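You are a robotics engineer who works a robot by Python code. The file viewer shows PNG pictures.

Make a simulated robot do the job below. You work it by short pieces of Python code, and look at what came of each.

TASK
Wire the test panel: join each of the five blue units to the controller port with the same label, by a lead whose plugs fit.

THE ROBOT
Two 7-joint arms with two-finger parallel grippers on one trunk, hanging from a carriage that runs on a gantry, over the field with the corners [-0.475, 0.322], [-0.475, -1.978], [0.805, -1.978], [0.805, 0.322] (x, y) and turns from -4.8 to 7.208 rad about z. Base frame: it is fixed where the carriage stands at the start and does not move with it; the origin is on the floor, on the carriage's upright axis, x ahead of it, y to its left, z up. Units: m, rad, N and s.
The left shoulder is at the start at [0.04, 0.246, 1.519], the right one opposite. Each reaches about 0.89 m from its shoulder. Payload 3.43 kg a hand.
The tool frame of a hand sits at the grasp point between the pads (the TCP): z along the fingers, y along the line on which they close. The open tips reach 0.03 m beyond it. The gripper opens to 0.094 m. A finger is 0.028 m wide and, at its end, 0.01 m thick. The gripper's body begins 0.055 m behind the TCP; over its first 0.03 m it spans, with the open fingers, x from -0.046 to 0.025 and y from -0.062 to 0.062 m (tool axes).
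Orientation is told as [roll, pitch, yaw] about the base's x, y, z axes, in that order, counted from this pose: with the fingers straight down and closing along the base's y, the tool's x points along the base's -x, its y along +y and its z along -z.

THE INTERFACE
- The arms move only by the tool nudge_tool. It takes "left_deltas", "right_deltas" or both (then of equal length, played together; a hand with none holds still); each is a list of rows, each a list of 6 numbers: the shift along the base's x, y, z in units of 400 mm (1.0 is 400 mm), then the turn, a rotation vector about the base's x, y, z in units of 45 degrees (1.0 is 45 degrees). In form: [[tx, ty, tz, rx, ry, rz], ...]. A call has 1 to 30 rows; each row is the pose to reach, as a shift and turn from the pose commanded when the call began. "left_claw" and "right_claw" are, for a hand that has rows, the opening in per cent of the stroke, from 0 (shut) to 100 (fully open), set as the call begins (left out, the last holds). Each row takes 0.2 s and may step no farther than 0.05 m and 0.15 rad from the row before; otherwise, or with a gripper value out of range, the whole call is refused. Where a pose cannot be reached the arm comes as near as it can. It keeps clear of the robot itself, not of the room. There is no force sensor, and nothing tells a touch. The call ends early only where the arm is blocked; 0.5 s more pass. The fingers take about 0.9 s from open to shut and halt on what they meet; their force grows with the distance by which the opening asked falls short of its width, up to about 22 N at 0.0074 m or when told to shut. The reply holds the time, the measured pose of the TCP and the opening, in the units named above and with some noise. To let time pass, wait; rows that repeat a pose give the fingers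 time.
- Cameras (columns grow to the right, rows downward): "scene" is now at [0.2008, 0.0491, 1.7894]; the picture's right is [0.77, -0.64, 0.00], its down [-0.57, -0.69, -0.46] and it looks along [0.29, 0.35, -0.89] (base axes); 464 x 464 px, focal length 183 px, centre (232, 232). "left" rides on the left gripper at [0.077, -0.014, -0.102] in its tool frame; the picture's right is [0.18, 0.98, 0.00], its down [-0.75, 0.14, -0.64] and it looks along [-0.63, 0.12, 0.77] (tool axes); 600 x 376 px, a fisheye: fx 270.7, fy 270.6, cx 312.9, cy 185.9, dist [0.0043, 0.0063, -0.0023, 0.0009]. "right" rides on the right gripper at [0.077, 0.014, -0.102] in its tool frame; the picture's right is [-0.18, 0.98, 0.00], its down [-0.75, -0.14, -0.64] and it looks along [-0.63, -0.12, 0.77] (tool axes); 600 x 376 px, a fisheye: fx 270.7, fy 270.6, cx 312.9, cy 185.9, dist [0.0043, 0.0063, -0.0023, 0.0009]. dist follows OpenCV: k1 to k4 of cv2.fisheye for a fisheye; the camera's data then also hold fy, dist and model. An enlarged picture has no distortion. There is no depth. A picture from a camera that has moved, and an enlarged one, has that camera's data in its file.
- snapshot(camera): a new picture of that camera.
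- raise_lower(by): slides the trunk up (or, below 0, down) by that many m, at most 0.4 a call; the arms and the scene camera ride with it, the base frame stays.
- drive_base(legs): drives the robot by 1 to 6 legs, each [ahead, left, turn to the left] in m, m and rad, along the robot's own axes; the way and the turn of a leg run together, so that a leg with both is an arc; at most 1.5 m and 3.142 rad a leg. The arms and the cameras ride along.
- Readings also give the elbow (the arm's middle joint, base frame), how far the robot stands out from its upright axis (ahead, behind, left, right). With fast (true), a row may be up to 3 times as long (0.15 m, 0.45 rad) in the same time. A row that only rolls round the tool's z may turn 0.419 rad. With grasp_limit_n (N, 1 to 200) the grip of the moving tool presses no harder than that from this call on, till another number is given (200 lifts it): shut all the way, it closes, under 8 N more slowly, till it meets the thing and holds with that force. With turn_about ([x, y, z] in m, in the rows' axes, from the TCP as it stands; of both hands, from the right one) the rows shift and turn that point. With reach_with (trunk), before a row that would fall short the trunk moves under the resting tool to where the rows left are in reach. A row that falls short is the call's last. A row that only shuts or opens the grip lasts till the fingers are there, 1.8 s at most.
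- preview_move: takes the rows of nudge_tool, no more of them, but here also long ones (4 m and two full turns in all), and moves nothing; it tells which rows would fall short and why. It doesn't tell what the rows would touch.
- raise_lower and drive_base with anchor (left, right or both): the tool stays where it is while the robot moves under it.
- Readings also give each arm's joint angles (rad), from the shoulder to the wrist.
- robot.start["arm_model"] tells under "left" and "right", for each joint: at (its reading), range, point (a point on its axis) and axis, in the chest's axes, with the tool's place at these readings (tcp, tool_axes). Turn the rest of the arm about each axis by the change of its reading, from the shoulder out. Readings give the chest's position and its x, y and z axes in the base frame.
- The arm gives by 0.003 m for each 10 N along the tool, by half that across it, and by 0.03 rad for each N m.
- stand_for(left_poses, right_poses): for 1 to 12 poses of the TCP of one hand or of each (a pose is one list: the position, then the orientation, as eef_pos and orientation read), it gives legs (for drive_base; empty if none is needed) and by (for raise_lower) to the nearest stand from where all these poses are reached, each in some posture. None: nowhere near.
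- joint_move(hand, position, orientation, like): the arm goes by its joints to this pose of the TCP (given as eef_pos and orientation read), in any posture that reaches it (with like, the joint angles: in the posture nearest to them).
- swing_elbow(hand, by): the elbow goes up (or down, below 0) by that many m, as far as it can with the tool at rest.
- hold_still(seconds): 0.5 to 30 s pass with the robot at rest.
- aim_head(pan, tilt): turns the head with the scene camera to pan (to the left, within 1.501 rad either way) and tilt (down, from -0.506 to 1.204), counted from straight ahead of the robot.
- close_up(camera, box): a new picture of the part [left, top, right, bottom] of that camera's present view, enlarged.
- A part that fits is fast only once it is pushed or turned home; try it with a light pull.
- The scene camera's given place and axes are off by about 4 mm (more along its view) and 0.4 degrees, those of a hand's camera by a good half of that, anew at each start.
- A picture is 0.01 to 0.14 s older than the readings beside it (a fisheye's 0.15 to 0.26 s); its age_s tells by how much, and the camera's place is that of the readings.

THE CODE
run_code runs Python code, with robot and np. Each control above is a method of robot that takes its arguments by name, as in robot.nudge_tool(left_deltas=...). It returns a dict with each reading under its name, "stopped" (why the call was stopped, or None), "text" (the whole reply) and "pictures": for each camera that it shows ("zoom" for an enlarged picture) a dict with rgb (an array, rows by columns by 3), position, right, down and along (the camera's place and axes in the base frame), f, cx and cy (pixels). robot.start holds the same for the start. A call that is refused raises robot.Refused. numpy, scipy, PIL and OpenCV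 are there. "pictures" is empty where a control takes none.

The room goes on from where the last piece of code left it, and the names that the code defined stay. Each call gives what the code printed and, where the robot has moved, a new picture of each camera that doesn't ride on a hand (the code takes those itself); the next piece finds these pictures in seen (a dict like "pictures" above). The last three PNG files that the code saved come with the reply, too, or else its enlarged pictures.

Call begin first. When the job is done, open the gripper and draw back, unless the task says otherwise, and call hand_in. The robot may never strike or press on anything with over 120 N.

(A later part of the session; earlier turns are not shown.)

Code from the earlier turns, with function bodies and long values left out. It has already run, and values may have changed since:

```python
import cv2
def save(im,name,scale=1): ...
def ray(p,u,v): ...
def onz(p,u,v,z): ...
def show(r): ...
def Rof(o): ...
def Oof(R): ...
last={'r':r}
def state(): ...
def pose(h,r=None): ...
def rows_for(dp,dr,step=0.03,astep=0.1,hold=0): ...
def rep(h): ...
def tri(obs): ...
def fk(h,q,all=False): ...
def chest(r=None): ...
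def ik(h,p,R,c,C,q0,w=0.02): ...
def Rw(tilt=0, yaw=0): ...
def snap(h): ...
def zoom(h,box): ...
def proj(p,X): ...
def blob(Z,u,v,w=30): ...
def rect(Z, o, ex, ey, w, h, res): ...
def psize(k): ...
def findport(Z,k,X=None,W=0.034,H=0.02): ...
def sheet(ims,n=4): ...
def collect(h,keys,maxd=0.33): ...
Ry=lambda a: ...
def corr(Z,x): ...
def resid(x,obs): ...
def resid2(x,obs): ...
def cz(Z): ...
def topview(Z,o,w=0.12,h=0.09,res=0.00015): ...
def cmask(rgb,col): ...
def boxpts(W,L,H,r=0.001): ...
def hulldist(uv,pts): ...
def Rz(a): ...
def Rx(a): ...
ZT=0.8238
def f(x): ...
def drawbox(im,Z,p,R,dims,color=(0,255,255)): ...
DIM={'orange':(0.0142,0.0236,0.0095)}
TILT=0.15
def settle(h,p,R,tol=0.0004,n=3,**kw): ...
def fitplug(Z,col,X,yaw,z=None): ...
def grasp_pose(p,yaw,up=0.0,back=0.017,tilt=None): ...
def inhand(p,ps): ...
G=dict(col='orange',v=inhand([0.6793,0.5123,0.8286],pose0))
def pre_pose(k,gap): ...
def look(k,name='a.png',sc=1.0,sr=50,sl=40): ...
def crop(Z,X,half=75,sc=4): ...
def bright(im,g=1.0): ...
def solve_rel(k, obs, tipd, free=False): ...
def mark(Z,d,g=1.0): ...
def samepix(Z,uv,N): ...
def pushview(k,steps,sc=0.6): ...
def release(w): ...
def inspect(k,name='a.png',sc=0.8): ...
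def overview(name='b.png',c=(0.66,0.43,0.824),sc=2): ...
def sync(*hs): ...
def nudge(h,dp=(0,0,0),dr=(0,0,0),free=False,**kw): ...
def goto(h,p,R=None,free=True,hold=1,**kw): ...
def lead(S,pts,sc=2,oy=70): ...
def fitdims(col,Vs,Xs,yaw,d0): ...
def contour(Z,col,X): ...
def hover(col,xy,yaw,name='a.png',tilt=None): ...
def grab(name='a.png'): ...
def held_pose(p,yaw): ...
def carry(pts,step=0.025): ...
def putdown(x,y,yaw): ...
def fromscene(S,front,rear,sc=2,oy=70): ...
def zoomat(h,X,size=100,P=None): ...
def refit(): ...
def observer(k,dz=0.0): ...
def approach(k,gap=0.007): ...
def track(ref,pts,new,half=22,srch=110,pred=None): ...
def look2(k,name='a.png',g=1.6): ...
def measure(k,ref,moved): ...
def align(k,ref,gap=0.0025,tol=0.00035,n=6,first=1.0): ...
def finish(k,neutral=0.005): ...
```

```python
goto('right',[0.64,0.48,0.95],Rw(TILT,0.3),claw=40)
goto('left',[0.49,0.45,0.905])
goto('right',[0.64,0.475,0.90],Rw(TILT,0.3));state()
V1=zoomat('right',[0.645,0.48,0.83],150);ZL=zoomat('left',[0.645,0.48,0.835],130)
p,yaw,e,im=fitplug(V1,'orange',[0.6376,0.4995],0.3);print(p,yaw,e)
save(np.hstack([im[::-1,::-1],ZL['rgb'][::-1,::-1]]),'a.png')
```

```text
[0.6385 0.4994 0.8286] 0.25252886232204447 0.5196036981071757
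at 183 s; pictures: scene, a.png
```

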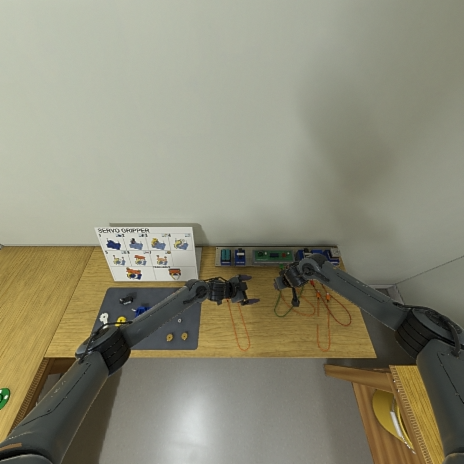

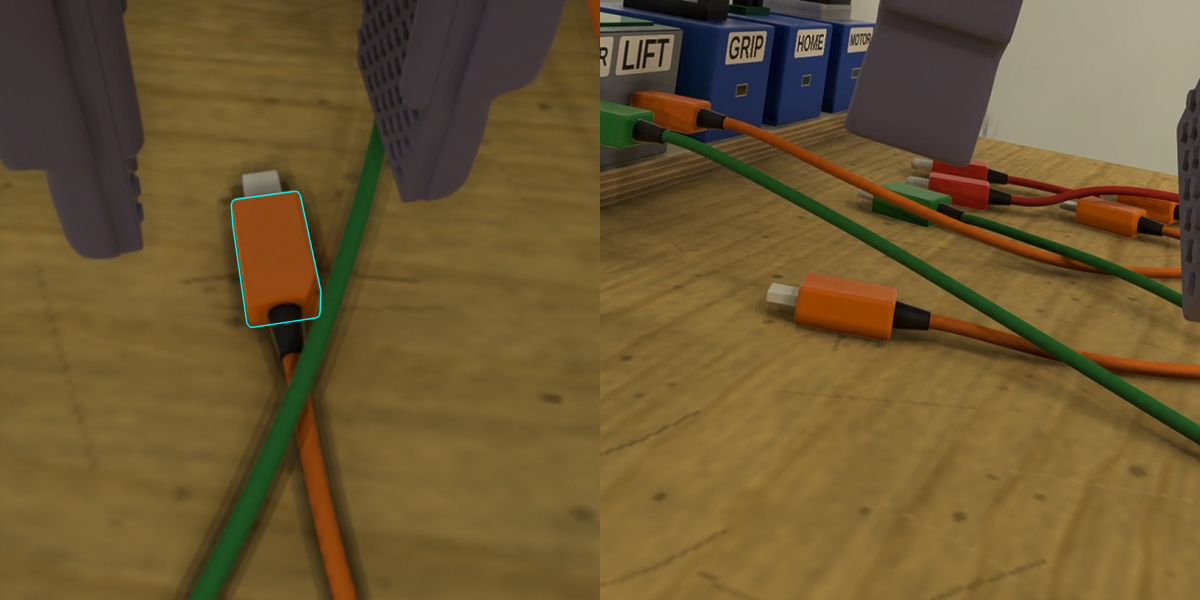

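```python
goto('left',[0.44,0.45,0.92])
goto('right',[0.625,0.39,0.90],Rw(0.03,-0.1));state();rep('right')
V1=zoomat('right',[0.64,0.38,0.825],260)
def gridview(Z,c,w=0.2,h=0.16,res=0.00025,z=None):
    z=ZT+0.002 if z is None else z
    im=np.ascontiguousarray(bright(topview(Z,[c[0],c[1],z],w,h,res),1.2))
    for x in np.arange(np.ceil((c[0]-w/2)/0.02),np.floor((c[0]+w/2)/0.02)+1)*0.02:
        u=int((x-c[0]+w/2)/res);cv2.line(im,(u,0),(u,im.shape[0]),(200,200,255),1);cv2.putText(im,'%.2f'%x,(u+2,12),0,0.4,(255,255,255))
    for y in np.arange(np.ceil((c[1]-h/2)/0.02),np.floor((c[1]+h/2)/0.02)+1)*0.02:
        v=int((c[1]+h/2-y)/res);cv2.line(im,(0,v),(im.shape[1],v),(200,200,255),1);cv2.putText(im,'%.2f'%y,(2,v-2),0,0.4,(255,255,255))
    return im
save(gridview(V1,[0.66,0.39]),'a.png')
```

```text
right [0.6254, 0.39, 0.8997] [0.004, -0.028, 1.475] 0.0379 J [0.714, 0.681, -1.264, 1.574, -1.227, -0.646, 2.335] elb [0.8521, 0.2224, 1.2431] t 186.0
at 186 s; pictures: scene, a.png
```

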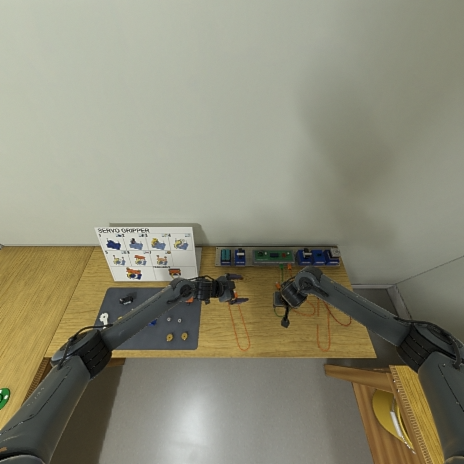

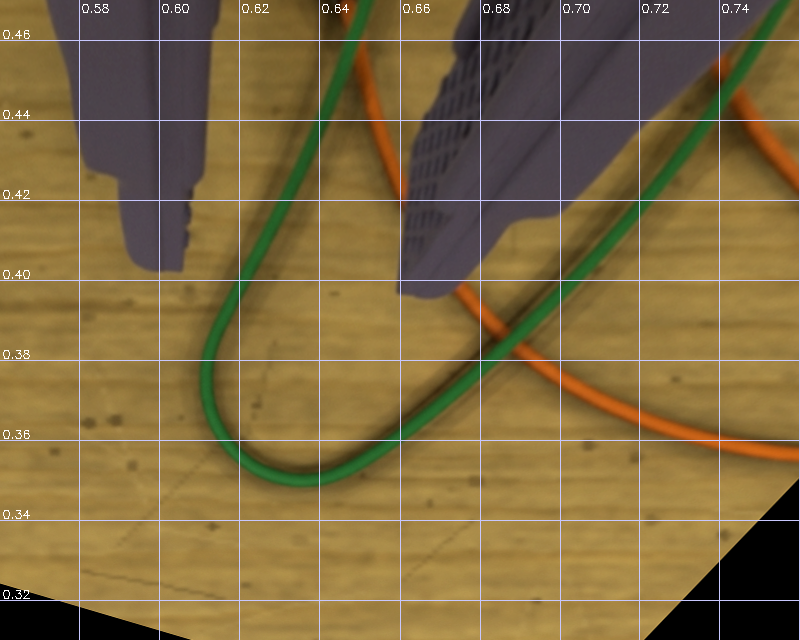

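```python
def tip_pose(x,y,z,yaw,tilt=0.03):
    R=Rw(tilt,yaw);return np.array([x,y,z])-0.03*R[:,2],R
goto('right',*tip_pose(0.6225,0.403,ZT+0.02,-0.48),claw=22)
goto('right',*tip_pose(0.6225,0.403,ZT-0.0005,-0.48),step=0.006,free=False);rep('right')
nudge('right',claw=0,hold=5,grasp_limit_n=8);print(last['r']['right_finger_gap'])
goto('right',*tip_pose(0.6225,0.405,ZT+0.025,-0.48),step=0.01)
Z=zoomat('right',[0.6225,0.405,ZT+0.025],160);print(last['r']['right_finger_gap'])
goto('right',*tip_pose(0.695,0.398,ZT+0.025,0.0),step=0.015)
goto('right',*tip_pose(0.695,0.398,ZT+0.007,0.0),step=0.01)
nudge('right',claw=20,hold=5,grasp_limit_n=200)
nudge('right',[0,0,0.06])
goto('right',[0.65,0.46,0.93],Rw(TILT,0.25),claw=40);state()
P=snap('right');save(np.hstack([Z['rgb'][::-1,::-1],cv2.resize(P['rgb'][::-1,::-1],None,fx=600/376,fy=600/376)]),'a.png',0.8)
```

```text
right [0.6221, 0.4002, 0.8534] [0.0, -0.032, 1.09] 0.0206 J [0.658, 0.597, -1.244, 1.389, -1.107, -0.675, 2.548] elb [0.8276, 0.2177, 1.2209] t 188.8
0.0031
0.0031
at 199 s; pictures: scene, a.png
```

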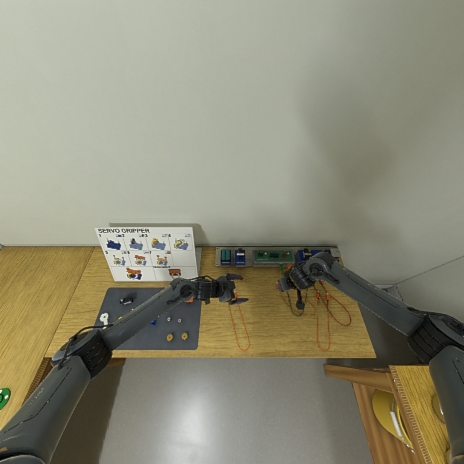

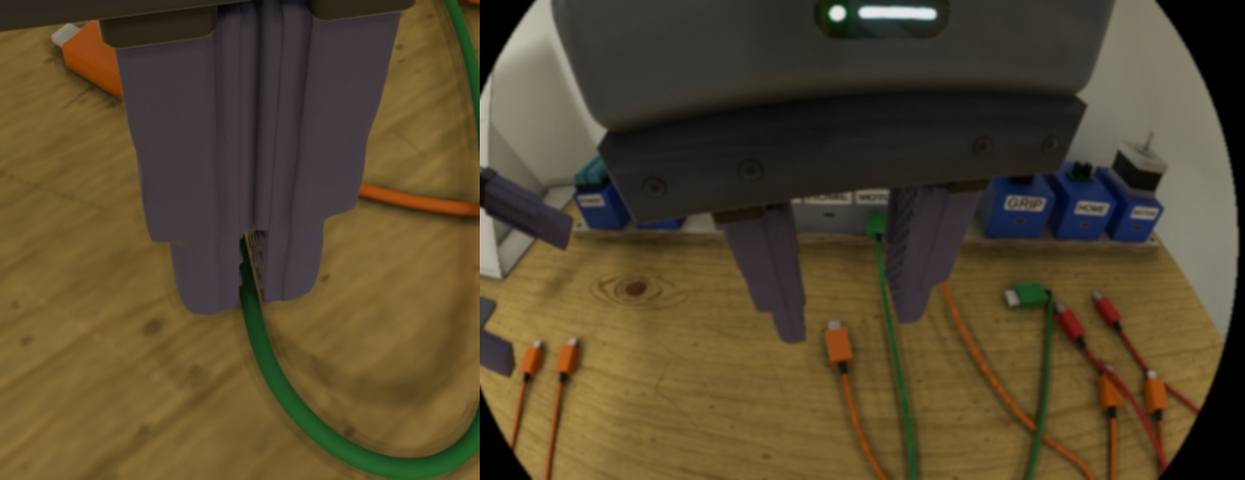

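```python
Z=zoomat('right',[0.775,0.52,0.83],110);ZL=zoomat('left',[0.775,0.52,0.83],50)
save(np.hstack([bright(Z['rgb'][::-1,::-1],1.3),ZL['rgb'][::-1,::-1]]),'a.png')
S=overview()
```

```text
at 199 s; pictures: a.png, b.png
```

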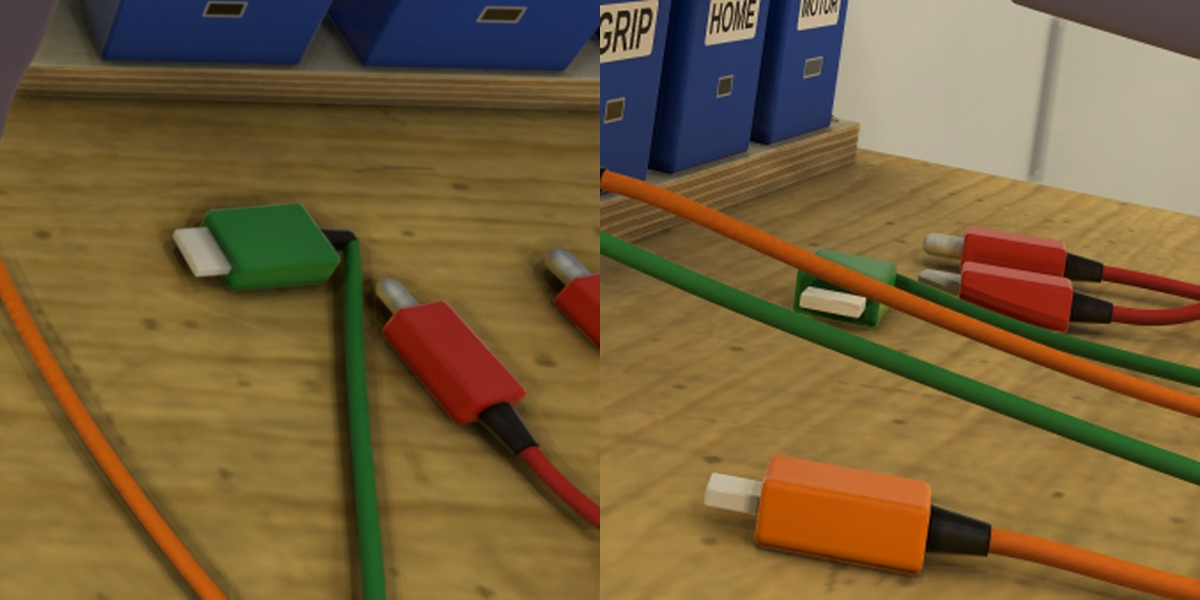

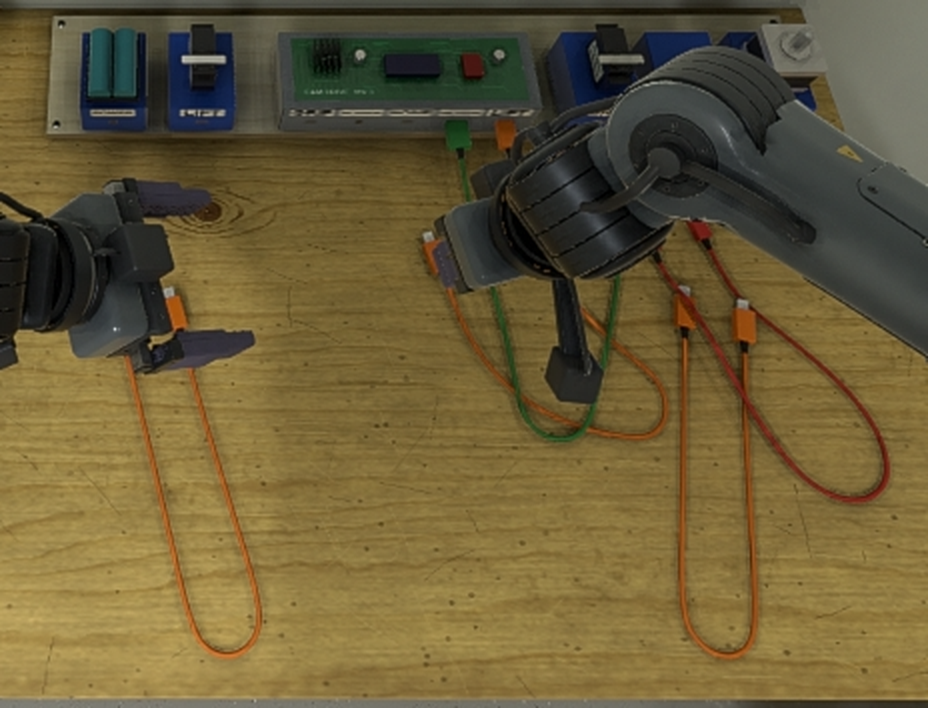

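```python
hover('orange',[0.6385,0.4994],0.25,'c.png')
```

```text
[0.6384 0.4994 0.8286] 0.254 0.4
[0.6381 0.499  0.8286] 0.247 1.1
right [0.6446, 0.4792, 0.8701] [-0.001, -0.149, 1.822] 0.0324 J [0.796, 0.613, -1.34, 1.276, -0.946, -0.529, 1.705] elb [0.8303, 0.2485, 1.2507] t 203.1
at 203 s; pictures: scene, c.png
```

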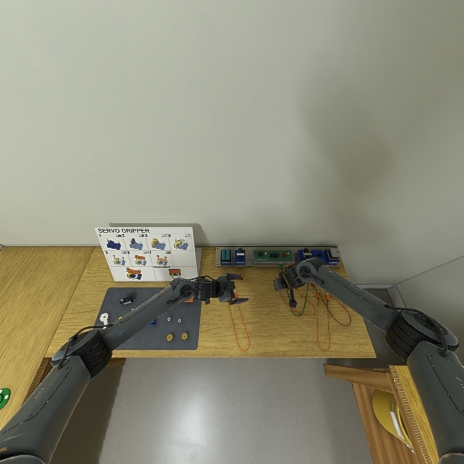

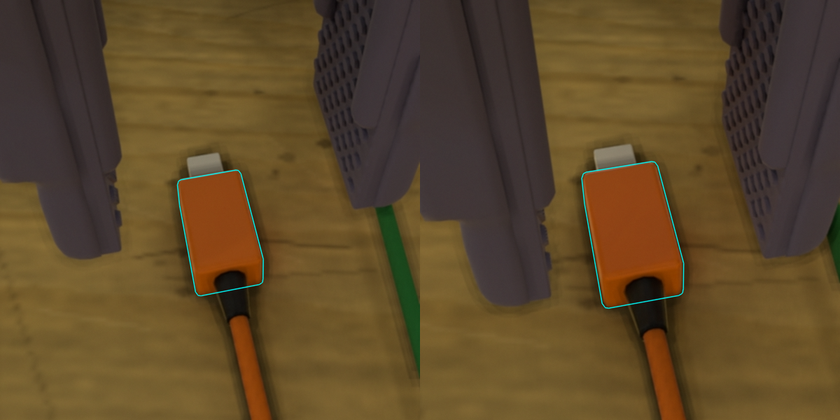

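```python
goto('left',[0.305,0.455,0.93]);goto('left',[0.305,0.46,0.912])
grab('c.png')
assert last['r']['right_finger_gap']>0.011
carry([(0.62,0.49,0.865,0.3),(0.46,0.52,0.875,0.15)],step=0.02)
approach('uLIFT');state()
ca,cb=look2('uLIFT');S=overview()
```

```text
right [0.6441, 0.4793, 0.8554] [-0.001, -0.147, 1.822] 0.0324 J [0.782, 0.59, -1.351, 1.225, -0.906, -0.518, 1.67] elb [0.8257, 0.2454, 1.2439] t 206.4
gap 0.0131
right [0.4549, 0.5568, 0.8831] [0.002, -0.149, 1.566] 0.0131 J [0.932, -0.019, -1.279, 0.585, -0.958, -0.604, 1.857] elb [0.6302, 0.3042, 1.2558] t 214.2
at 215 s; pictures: scene, c.png, a.png, b.png
```

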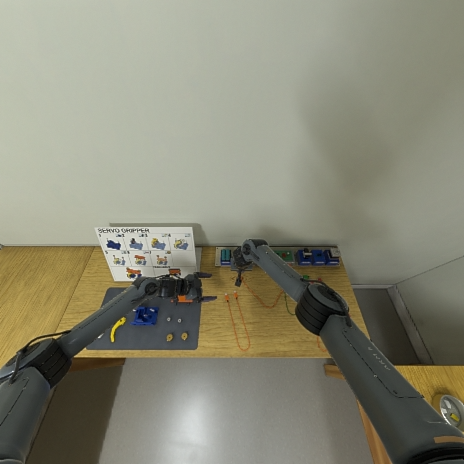

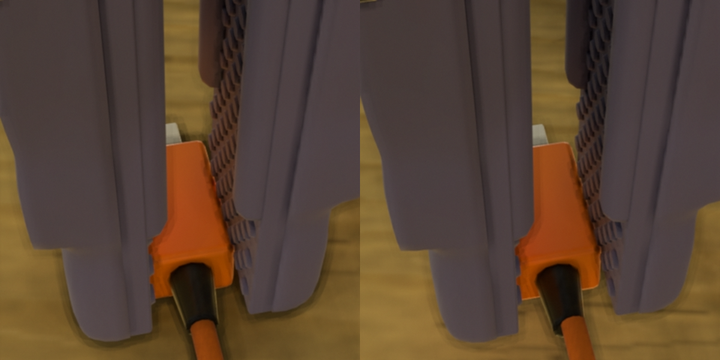

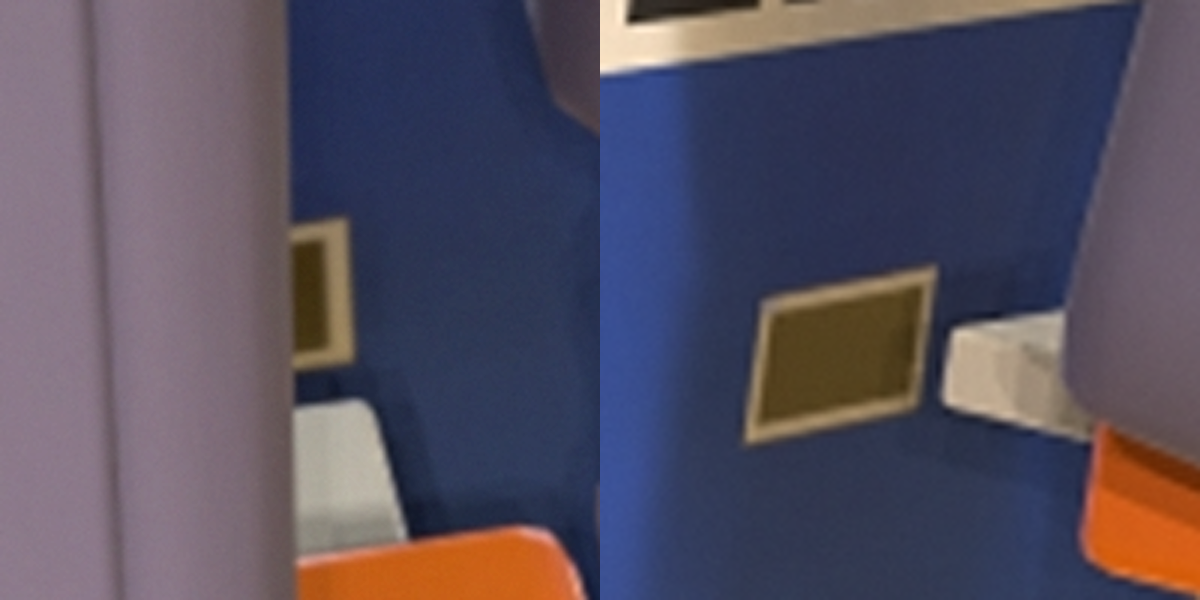

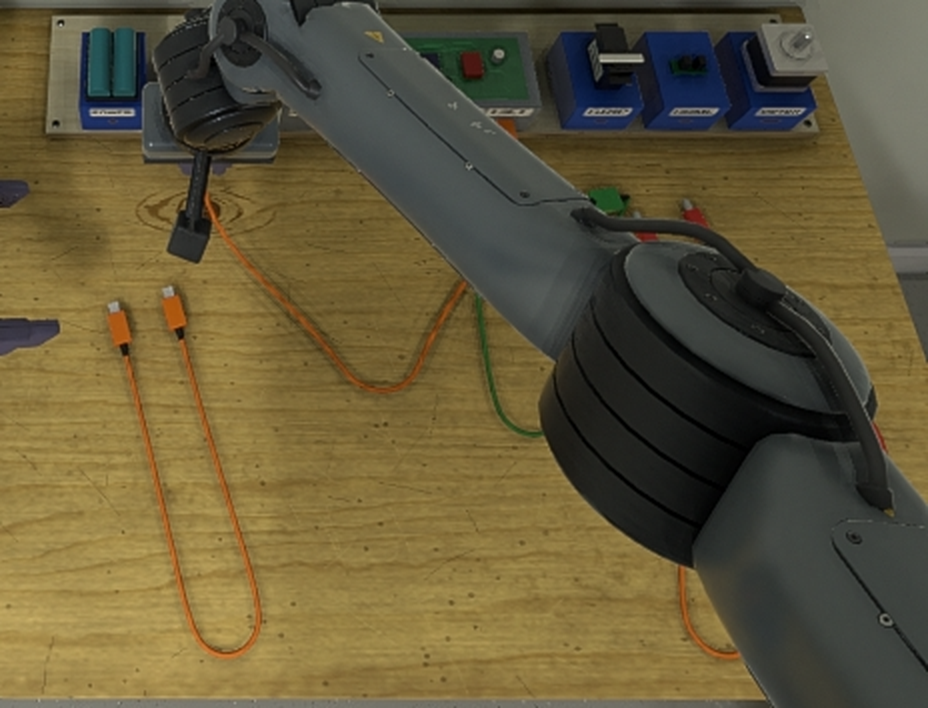

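```python
def R2(pTR,tTR,pTL,pBL,tTL,tBL):
    s=lambda p:(p[0]-600,p[1])
    return [(ca,dict(pTR=pTR,tTR=tTR)),(cb,dict(pTL=s(pTL),pBL=s(pBL),tTL=s(tTL),tBL=s(tBL)))]
def enter(k,ref):
    off=align(k,ref,tol=0.00056)
    if not G['ok']: print('not aligned');return
    import shutil;shutil.copy('a.png','b.png')
    G['push']=True;pushview(k,[round(-off[1]+0.0015,3),0.002,0.002],0.45)
enter('uLIFT',R2((348,215),(369,397),(762,298),(744,446),(951,326),(941,401)))
```

```text
start [ 0.73 -6.44  1.27] 0.12
off [ 0.56 -2.59  0.29] res 0.13 match 0.89
off [-0.46 -2.69 -0.89] res 0.13 match 0.94
off [ 0.22 -2.72 -0.25] res 0.13 match 0.93
[0.4558, 0.5626, 0.8829] [0.004, -0.149, 1.568] 0.0131 fk [0.4543 0.5635 0.8814]
[0.455, 0.565, 0.882] [0.004, -0.147, 1.568] 0.0131 fk [0.4553 0.5633 0.8803]
[0.4554, 0.5664, 0.8827] [0.002, -0.144, 1.567] 0.0131 fk [0.4541 0.5655 0.8814]
at 220 s; pictures: scene, b.png, a.png
```

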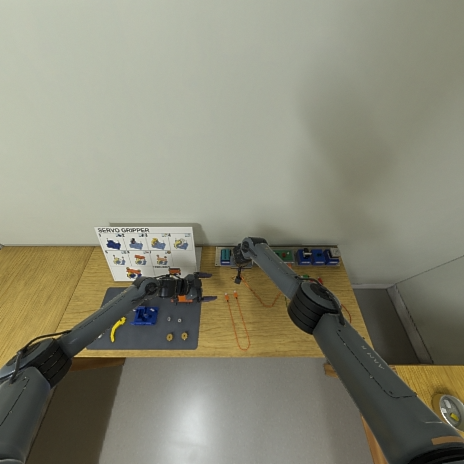

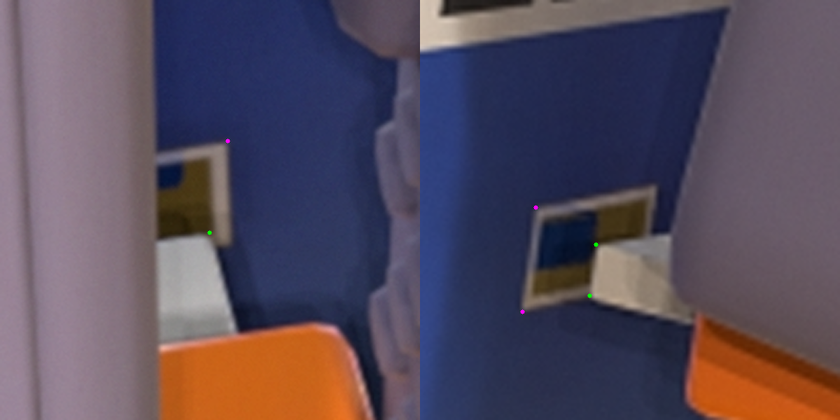

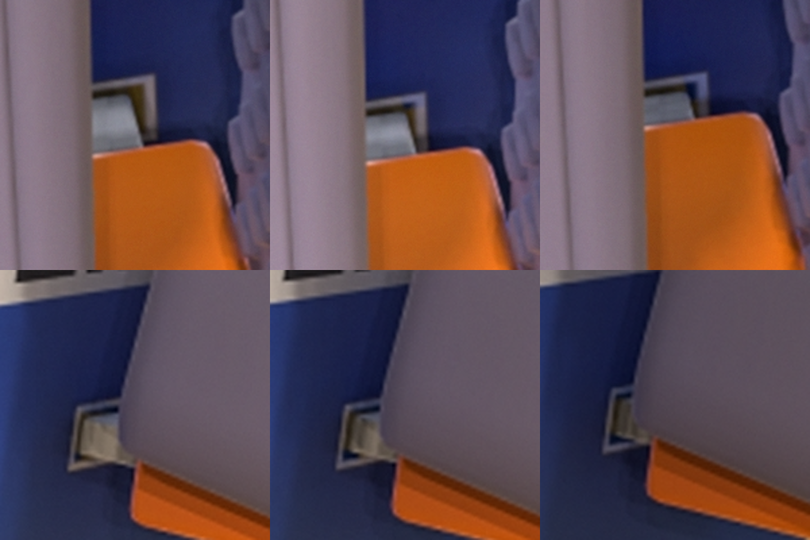

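```python
pushview('uLIFT',[0.003,0.003,0.002],0.4)
```

```text
[0.4555, 0.5665, 0.8825] [0.002, -0.141, 1.566] 0.0131 fk [0.4539 0.5678 0.8822]
[0.4555, 0.5705, 0.8825] [0.002, -0.141, 1.568] 0.0131 fk [0.4548 0.5714 0.8812]
[0.4556, 0.5707, 0.8826] [0.0, -0.14, 1.57] 0.0131 fk [0.4547 0.5715 0.8833]
at 222 s; pictures: scene, a.png
```

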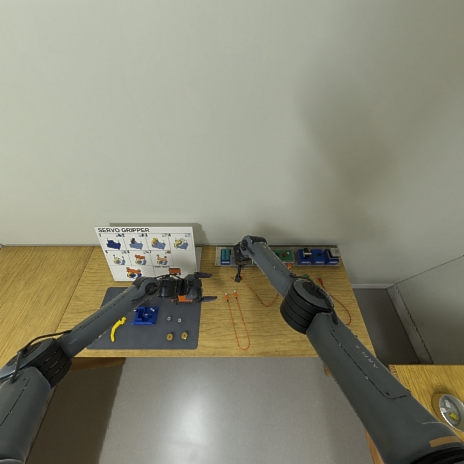

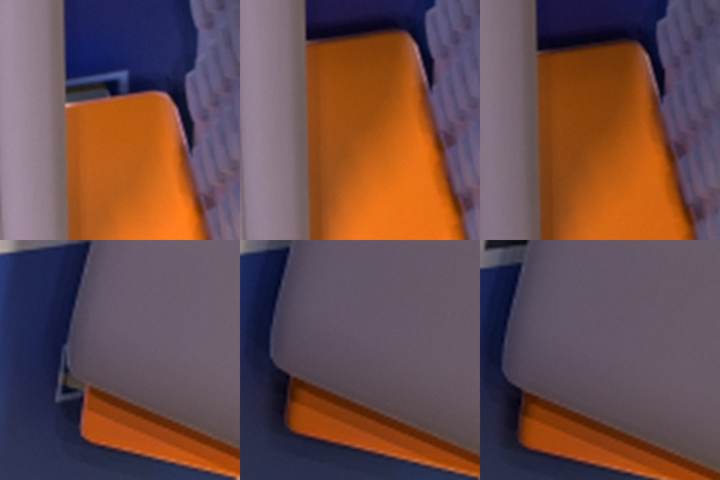

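```python
a,b=finish('uLIFT')
goto('right',[0.60,0.52,0.97]);goto('right',[0.88,0.50,0.98]);rep('right');S=overview()
```

```text
pull: y 0.5707 -> 0.5702 [0.004, -0.154, 1.566]
right [0.4556, 0.5703, 0.8823] [0.003, -0.149, 1.572] 0.0202 J [0.967, -0.106, -1.278, 0.387, -0.913, -0.541, 1.754] elb [0.5976, 0.3104, 1.269] t 225.8
right [0.8804, 0.4996, 0.9813] [0.003, -0.149, 1.572] 0.0321 J [0.833, 1.0, -1.084, 1.271, -1.145, -0.319, 1.649] elb [0.9332, 0.1897, 1.3263] t 232.0
at 232 s; pictures: scene, a.png, b.png
```

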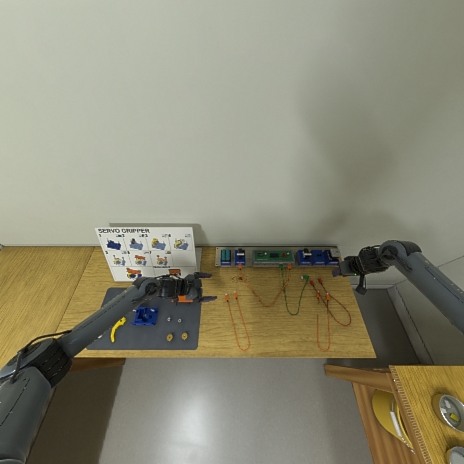

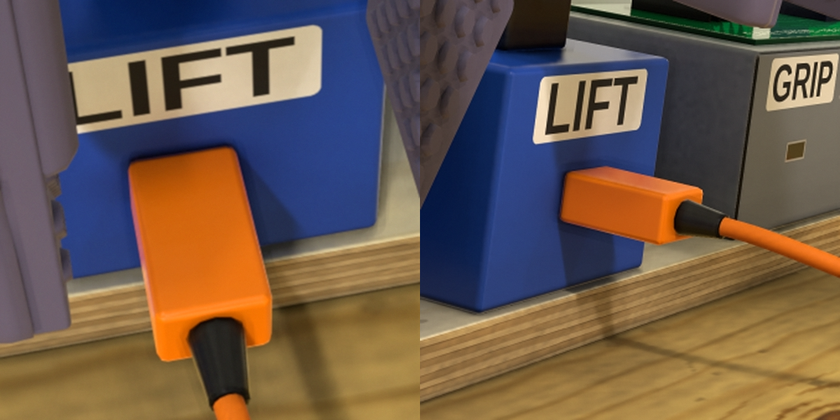

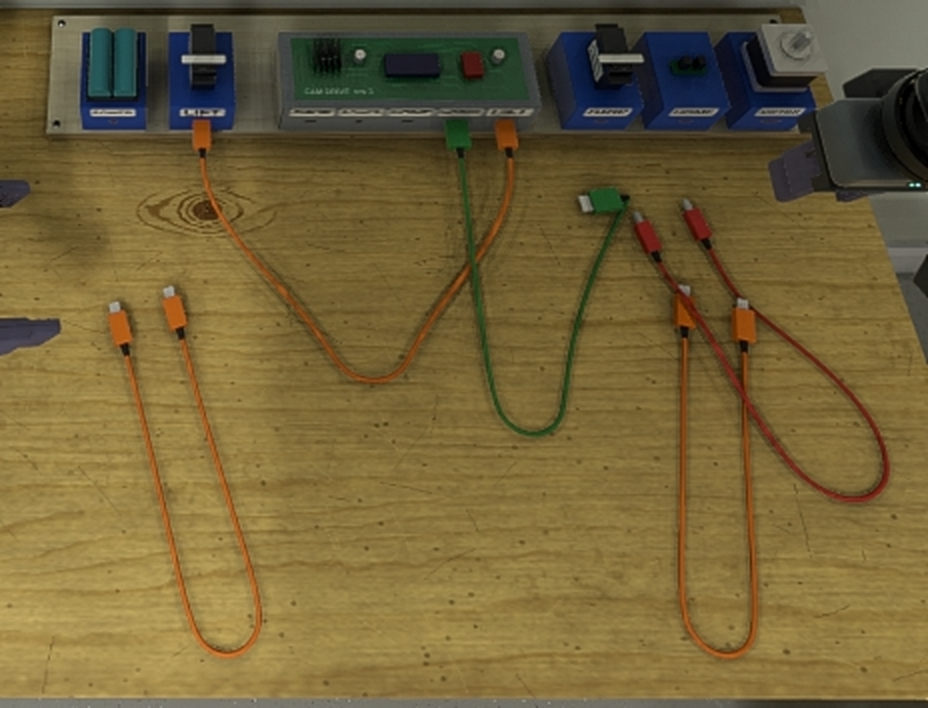

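```python
goto('right',[0.83,0.51,0.925],Rw(0.03,0.3),claw=90);state();V1=zoomat('right',[0.83,0.50,0.83],200);rep('right')
goto('right',[0.835,0.485,0.89],Rw(0.35,0.3));state();V2=zoomat('right',[0.83,0.50,0.83],200)
x=fitdims('red',(V1,V2),([0.815,0.50,0.829],[0.856,0.51,0.829]),0.35,(0.012,0.024,0.01));xr=x
save(gridview(V1,[0.82,0.49],0.18,0.13,0.0002,z=ZT+0.005),'a.png');save(bright(V2['rgb'][::-1,::-1],1.3),'b.png')
```

```text
right [0.8307, 0.5096, 0.9256] [0.002, -0.03, 1.871] 0.0848 J [0.895, 0.777, -1.201, 1.009, -1.169, -0.309, 1.34] elb [0.8791, 0.2375, 1.2974] t 233.9
[ 0.0118  0.0241  0.0071  0.8082  0.5168  0.2455  0.8508  0.5272  0.2309  0.0011 -0.0005] 0.6527318409905547
at 236 s; pictures: scene, a.png, b.png
```

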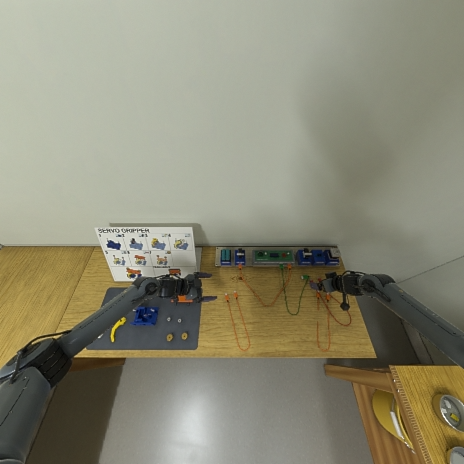

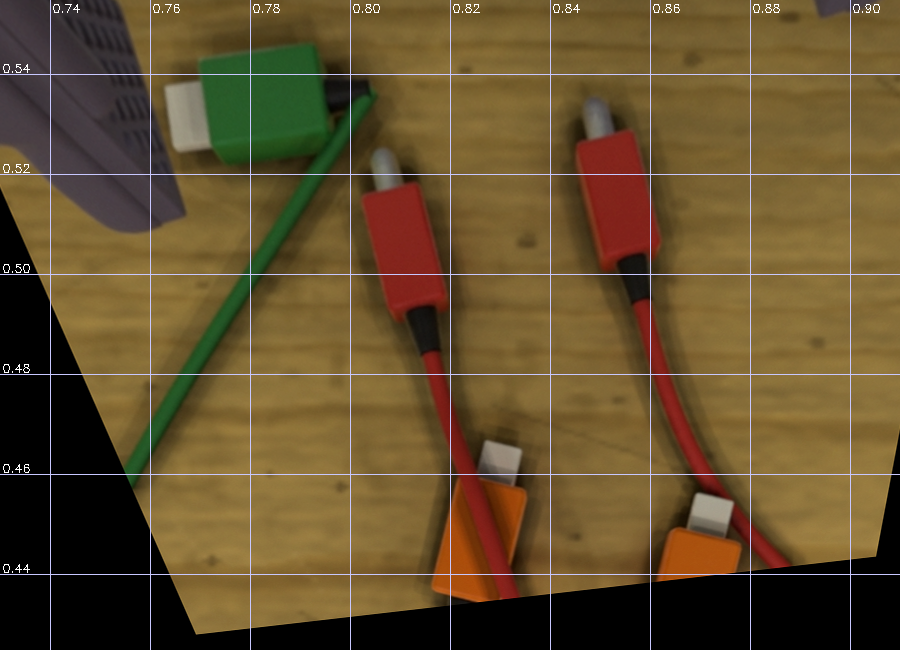

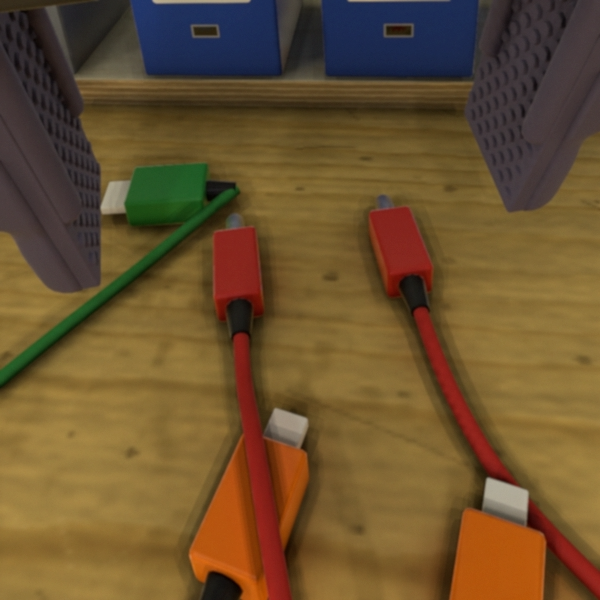

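```python
goto('right',[0.80,0.48,0.92],Rw(0.03,0.0))
goto('right',*tip_pose(0.7655,0.4765,ZT+0.03,-0.53),claw=20)
goto('right',*tip_pose(0.7655,0.4765,ZT+0.015,-0.53));state();rep('right')
Z=zoomat('right',[0.7655,0.4765,ZT],160);save(gridview(Z,[0.755,0.47],0.12,0.1,0.0002),'a.png')
```

```text
right [0.7655, 0.4755, 0.8698] [0.002, -0.029, 1.038] 0.0192 J [0.693, 0.684, -1.044, 1.087, -1.114, -0.518, 2.197] elb [0.8546, 0.2163, 1.2463] t 240.5
at 240 s; pictures: scene, a.png
```

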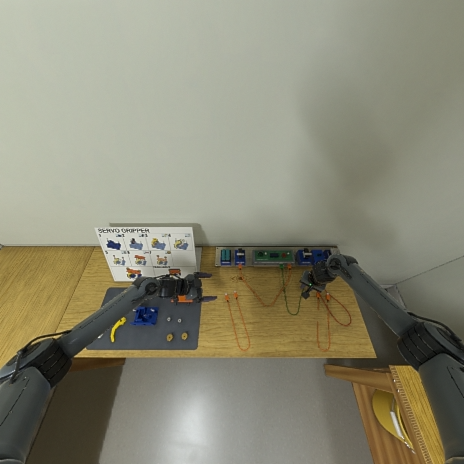

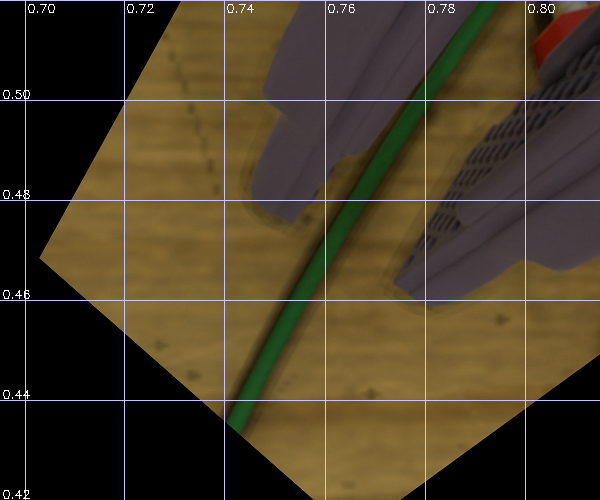

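```python
goto('right',*tip_pose(0.7645,0.4765,ZT-0.0005,-0.53),step=0.006,free=False)
nudge('right',claw=0,hold=5,grasp_limit_n=8);print(last['r']['right_finger_gap'])
nudge('right',[0,0,0.004])
goto('right',*tip_pose(0.730,0.422,ZT+0.004,-0.40),step=0.008)
nudge('right',claw=16,hold=5,grasp_limit_n=200)
nudge('right',[0,0,0.05])
goto('right',[0.79,0.50,0.93],Rw(0.05,0.0),claw=90);state()
V1=zoomat('right',[0.79,0.49,0.83],220);save(gridview(V1,[0.785,0.48],0.16,0.13,0.00025,z=ZT+0.005),'a.png')
```

```text
0.0028
at 252 s; pictures: scene, a.png
```

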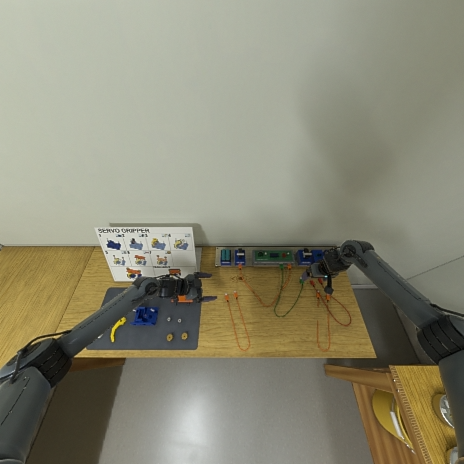

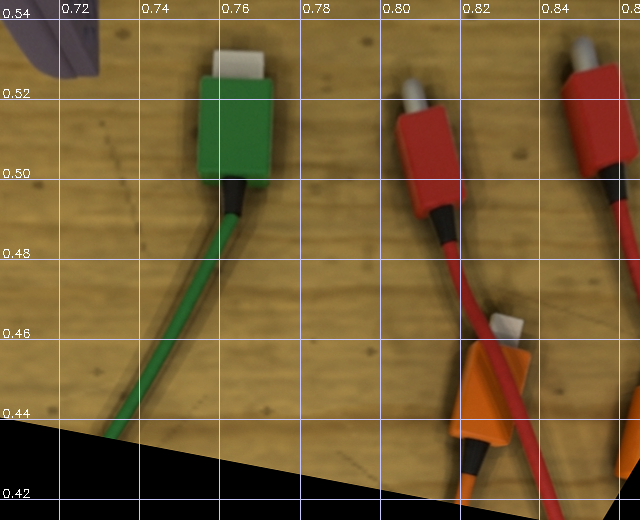

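```python
DIM['red']=(0.0115,0.0236,0.0095)
goto('left',[0.33,0.45,0.95]);goto('left',[0.58,0.45,0.95]);goto('left',[0.58,0.46,0.925]);rep('left')
hover('red',[0.809,0.5165],0.245,'c.png')
ZL=zoomat('left',[0.815,0.505,0.83],50);save(ZL['rgb'][::-1,::-1],'b.png')
```

```text
left [0.5809, 0.4599, 0.9242] [0.002, -0.85, 0.267] 0.0942 J [0.632, 0.091, -1.208, 1.093, -0.525, -0.222, 0.525] elb [0.1674, 0.2372, 1.1828] t 255.7
[0.8094 0.5155 0.8286] 0.241 0.56
[0.8104 0.5164 0.8286] 0.241 0.7
right [0.814, 0.495, 0.8685] [0.002, -0.144, 1.816] 0.0292 J [0.749, 0.791, -1.194, 1.072, -0.92, -0.318, 1.354] elb [0.8852, 0.2153, 1.2687] t 259.6
at 260 s; pictures: scene, c.png, b.png
```

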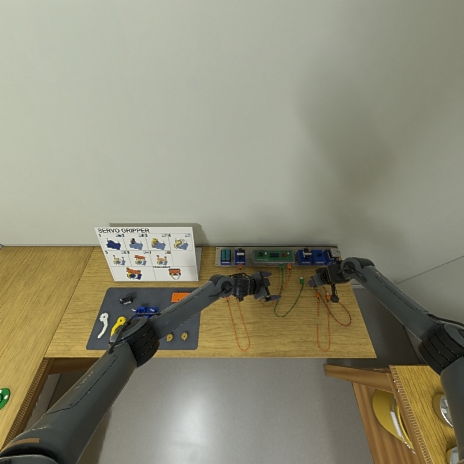

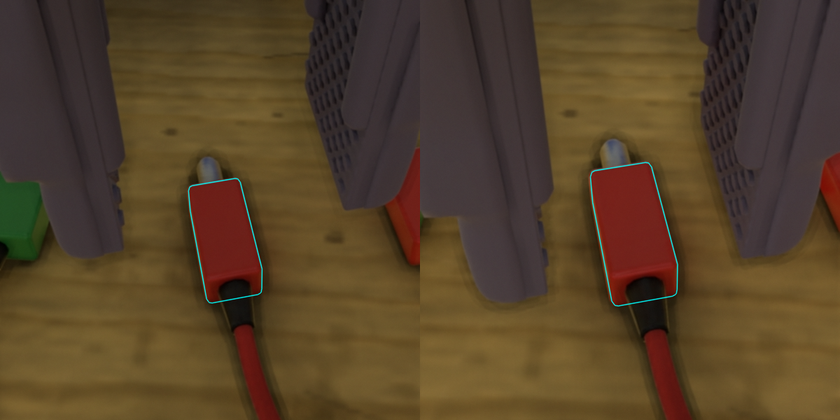

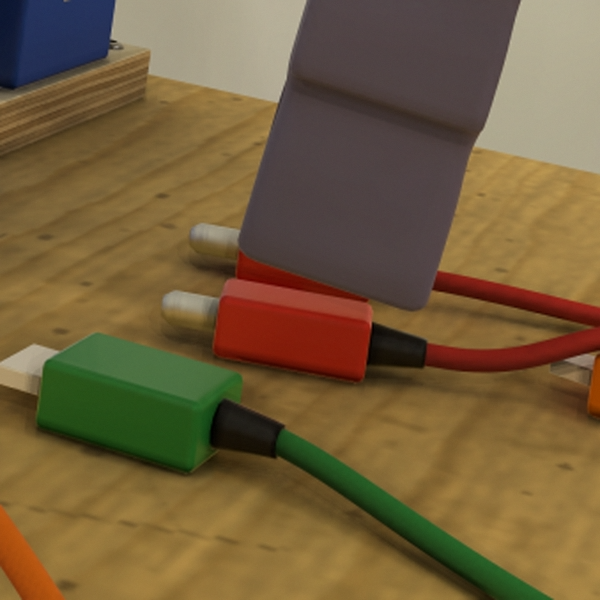

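```python
nudge('right',[0,0,0.025])
hover('red',[0.8515,0.5275],0.23,'c.png')
grab('b.png')
assert last['r']['right_finger_gap']>0.008
goto('left',[0.58,0.45,0.96]);goto('left',[0.30,0.43,0.96])
carry([(0.85,0.51,0.92,0.2),(0.82,0.48,1.04,0.1)],step=0.02);rep('right')
S=overview('a.png')
```

```text
[0.8527 0.5262 0.8286] 0.238 0.66
[0.8508 0.5244 0.8286] 0.235 0.78
right [0.8591, 0.5066, 0.8698] [-0.002, -0.157, 1.81] 0.0293 J [0.77, 0.791, -1.18, 0.935, -0.911, -0.243, 1.246] elb [0.882, 0.2154, 1.2739] t 264.0
right [0.8556, 0.5027, 0.8556] [-0.002, -0.155, 1.81] 0.0293 J [0.757, 0.764, -1.187, 0.892, -0.881, -0.232, 1.227] elb [0.8767, 0.2197, 1.2666] t 265.1
gap 0.0108
right [0.8217, 0.4574, 1.0674] [0.001, -0.147, 1.668] 0.0108 J [0.908, 1.136, -1.065, 1.705, -1.353, -0.326, 1.916] elb [0.9609, 0.1721, 1.3592] t 274.4
at 274 s; pictures: scene, c.png, b.png, a.png
```

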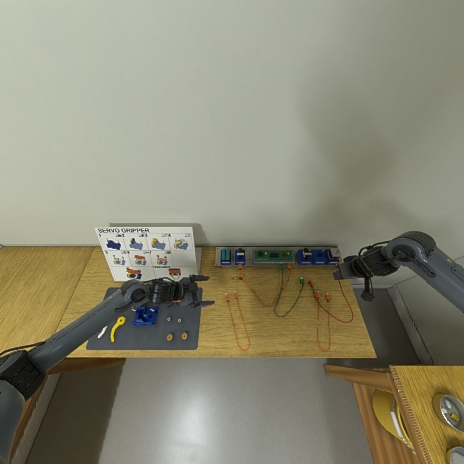

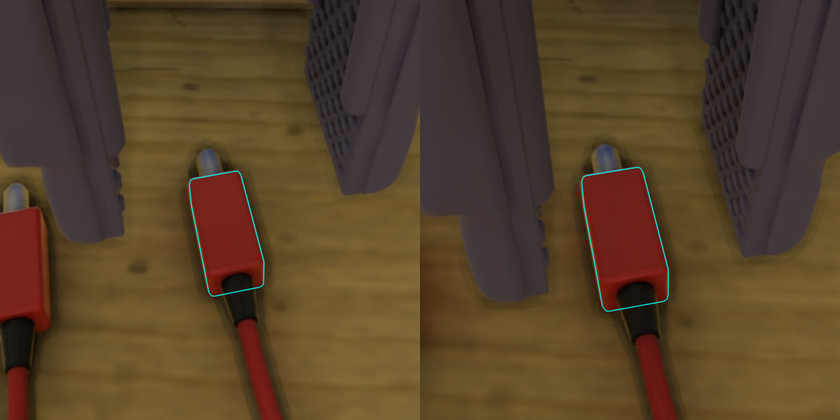

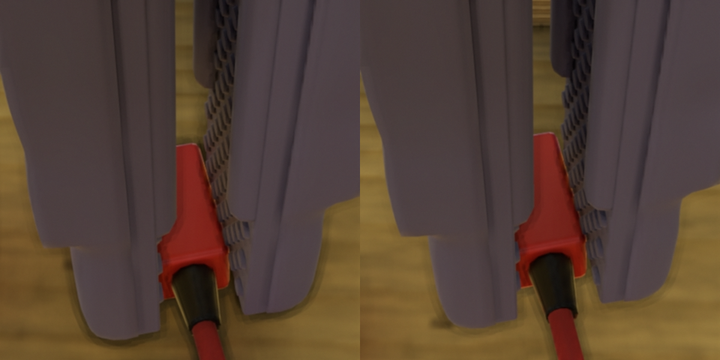

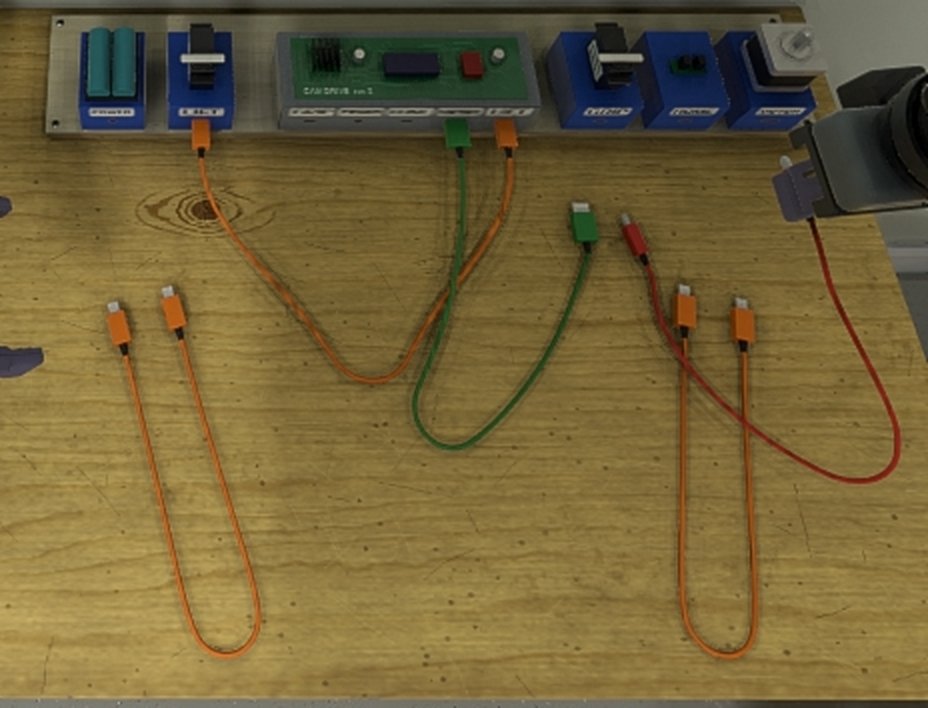

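```python
carry([(0.74,0.42,1.06,0.1),(0.60,0.43,1.03,0.2)],step=0.02);rep('right')
carry([(0.53,0.49,0.96,0.2)],step=0.02);rep('right');state()
P=snap('right');save(P['rgb'][::-1,::-1],'b.png',1.5)
S=overview('a.png')
```

```text
right [0.6041, 0.4108, 1.0569] [-0.002, -0.15, 1.773] 0.0108 J [1.312, 0.77, -1.682, 1.986, -1.288, -0.412, 2.534] elb [0.8777, 0.2825, 1.379] t 278.3
right [0.5344, 0.4704, 0.9854] [-0.002, -0.15, 1.773] 0.0108 J [1.232, 0.475, -1.726, 1.569, -1.148, -0.414, 2.398] elb [0.7927, 0.3264, 1.3439] t 280.0
at 280 s; pictures: scene, b.png, a.png
```

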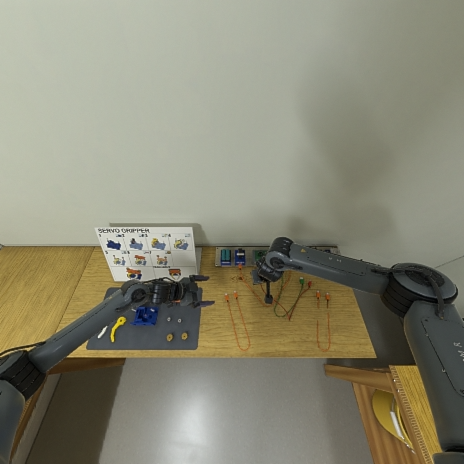

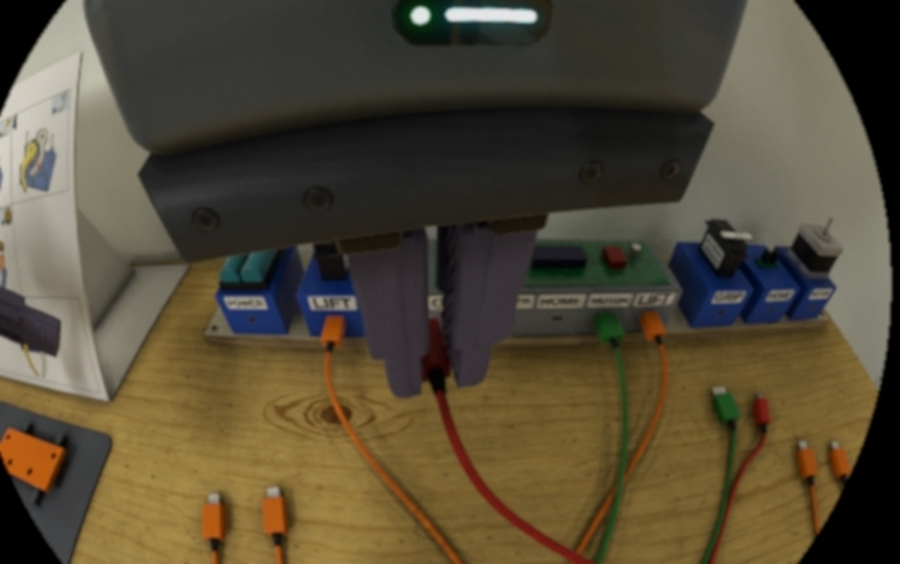

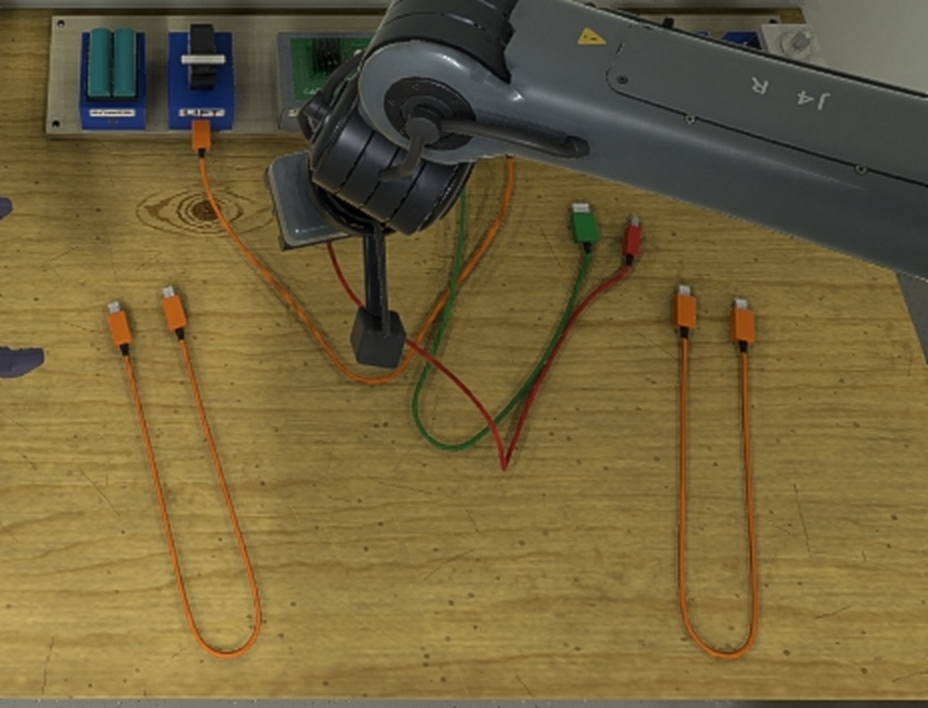

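```python
carry([(0.505,0.535,0.89,0.25)],step=0.02)
putdown(0.502,0.545,0.25)
goto('right',[0.56,0.50,0.96],Rw(TILT,0.1));goto('right',[0.79,0.49,0.93],Rw(0.05,0.0),claw=90);state()
V1=zoomat('right',[0.79,0.49,0.83],220);save(gridview(V1,[0.785,0.48],0.16,0.13,0.00025,z=ZT+0.005),'b.png')
S=overview('a.png')
```

```text
at 291 s; pictures: scene, b.png, a.png
```

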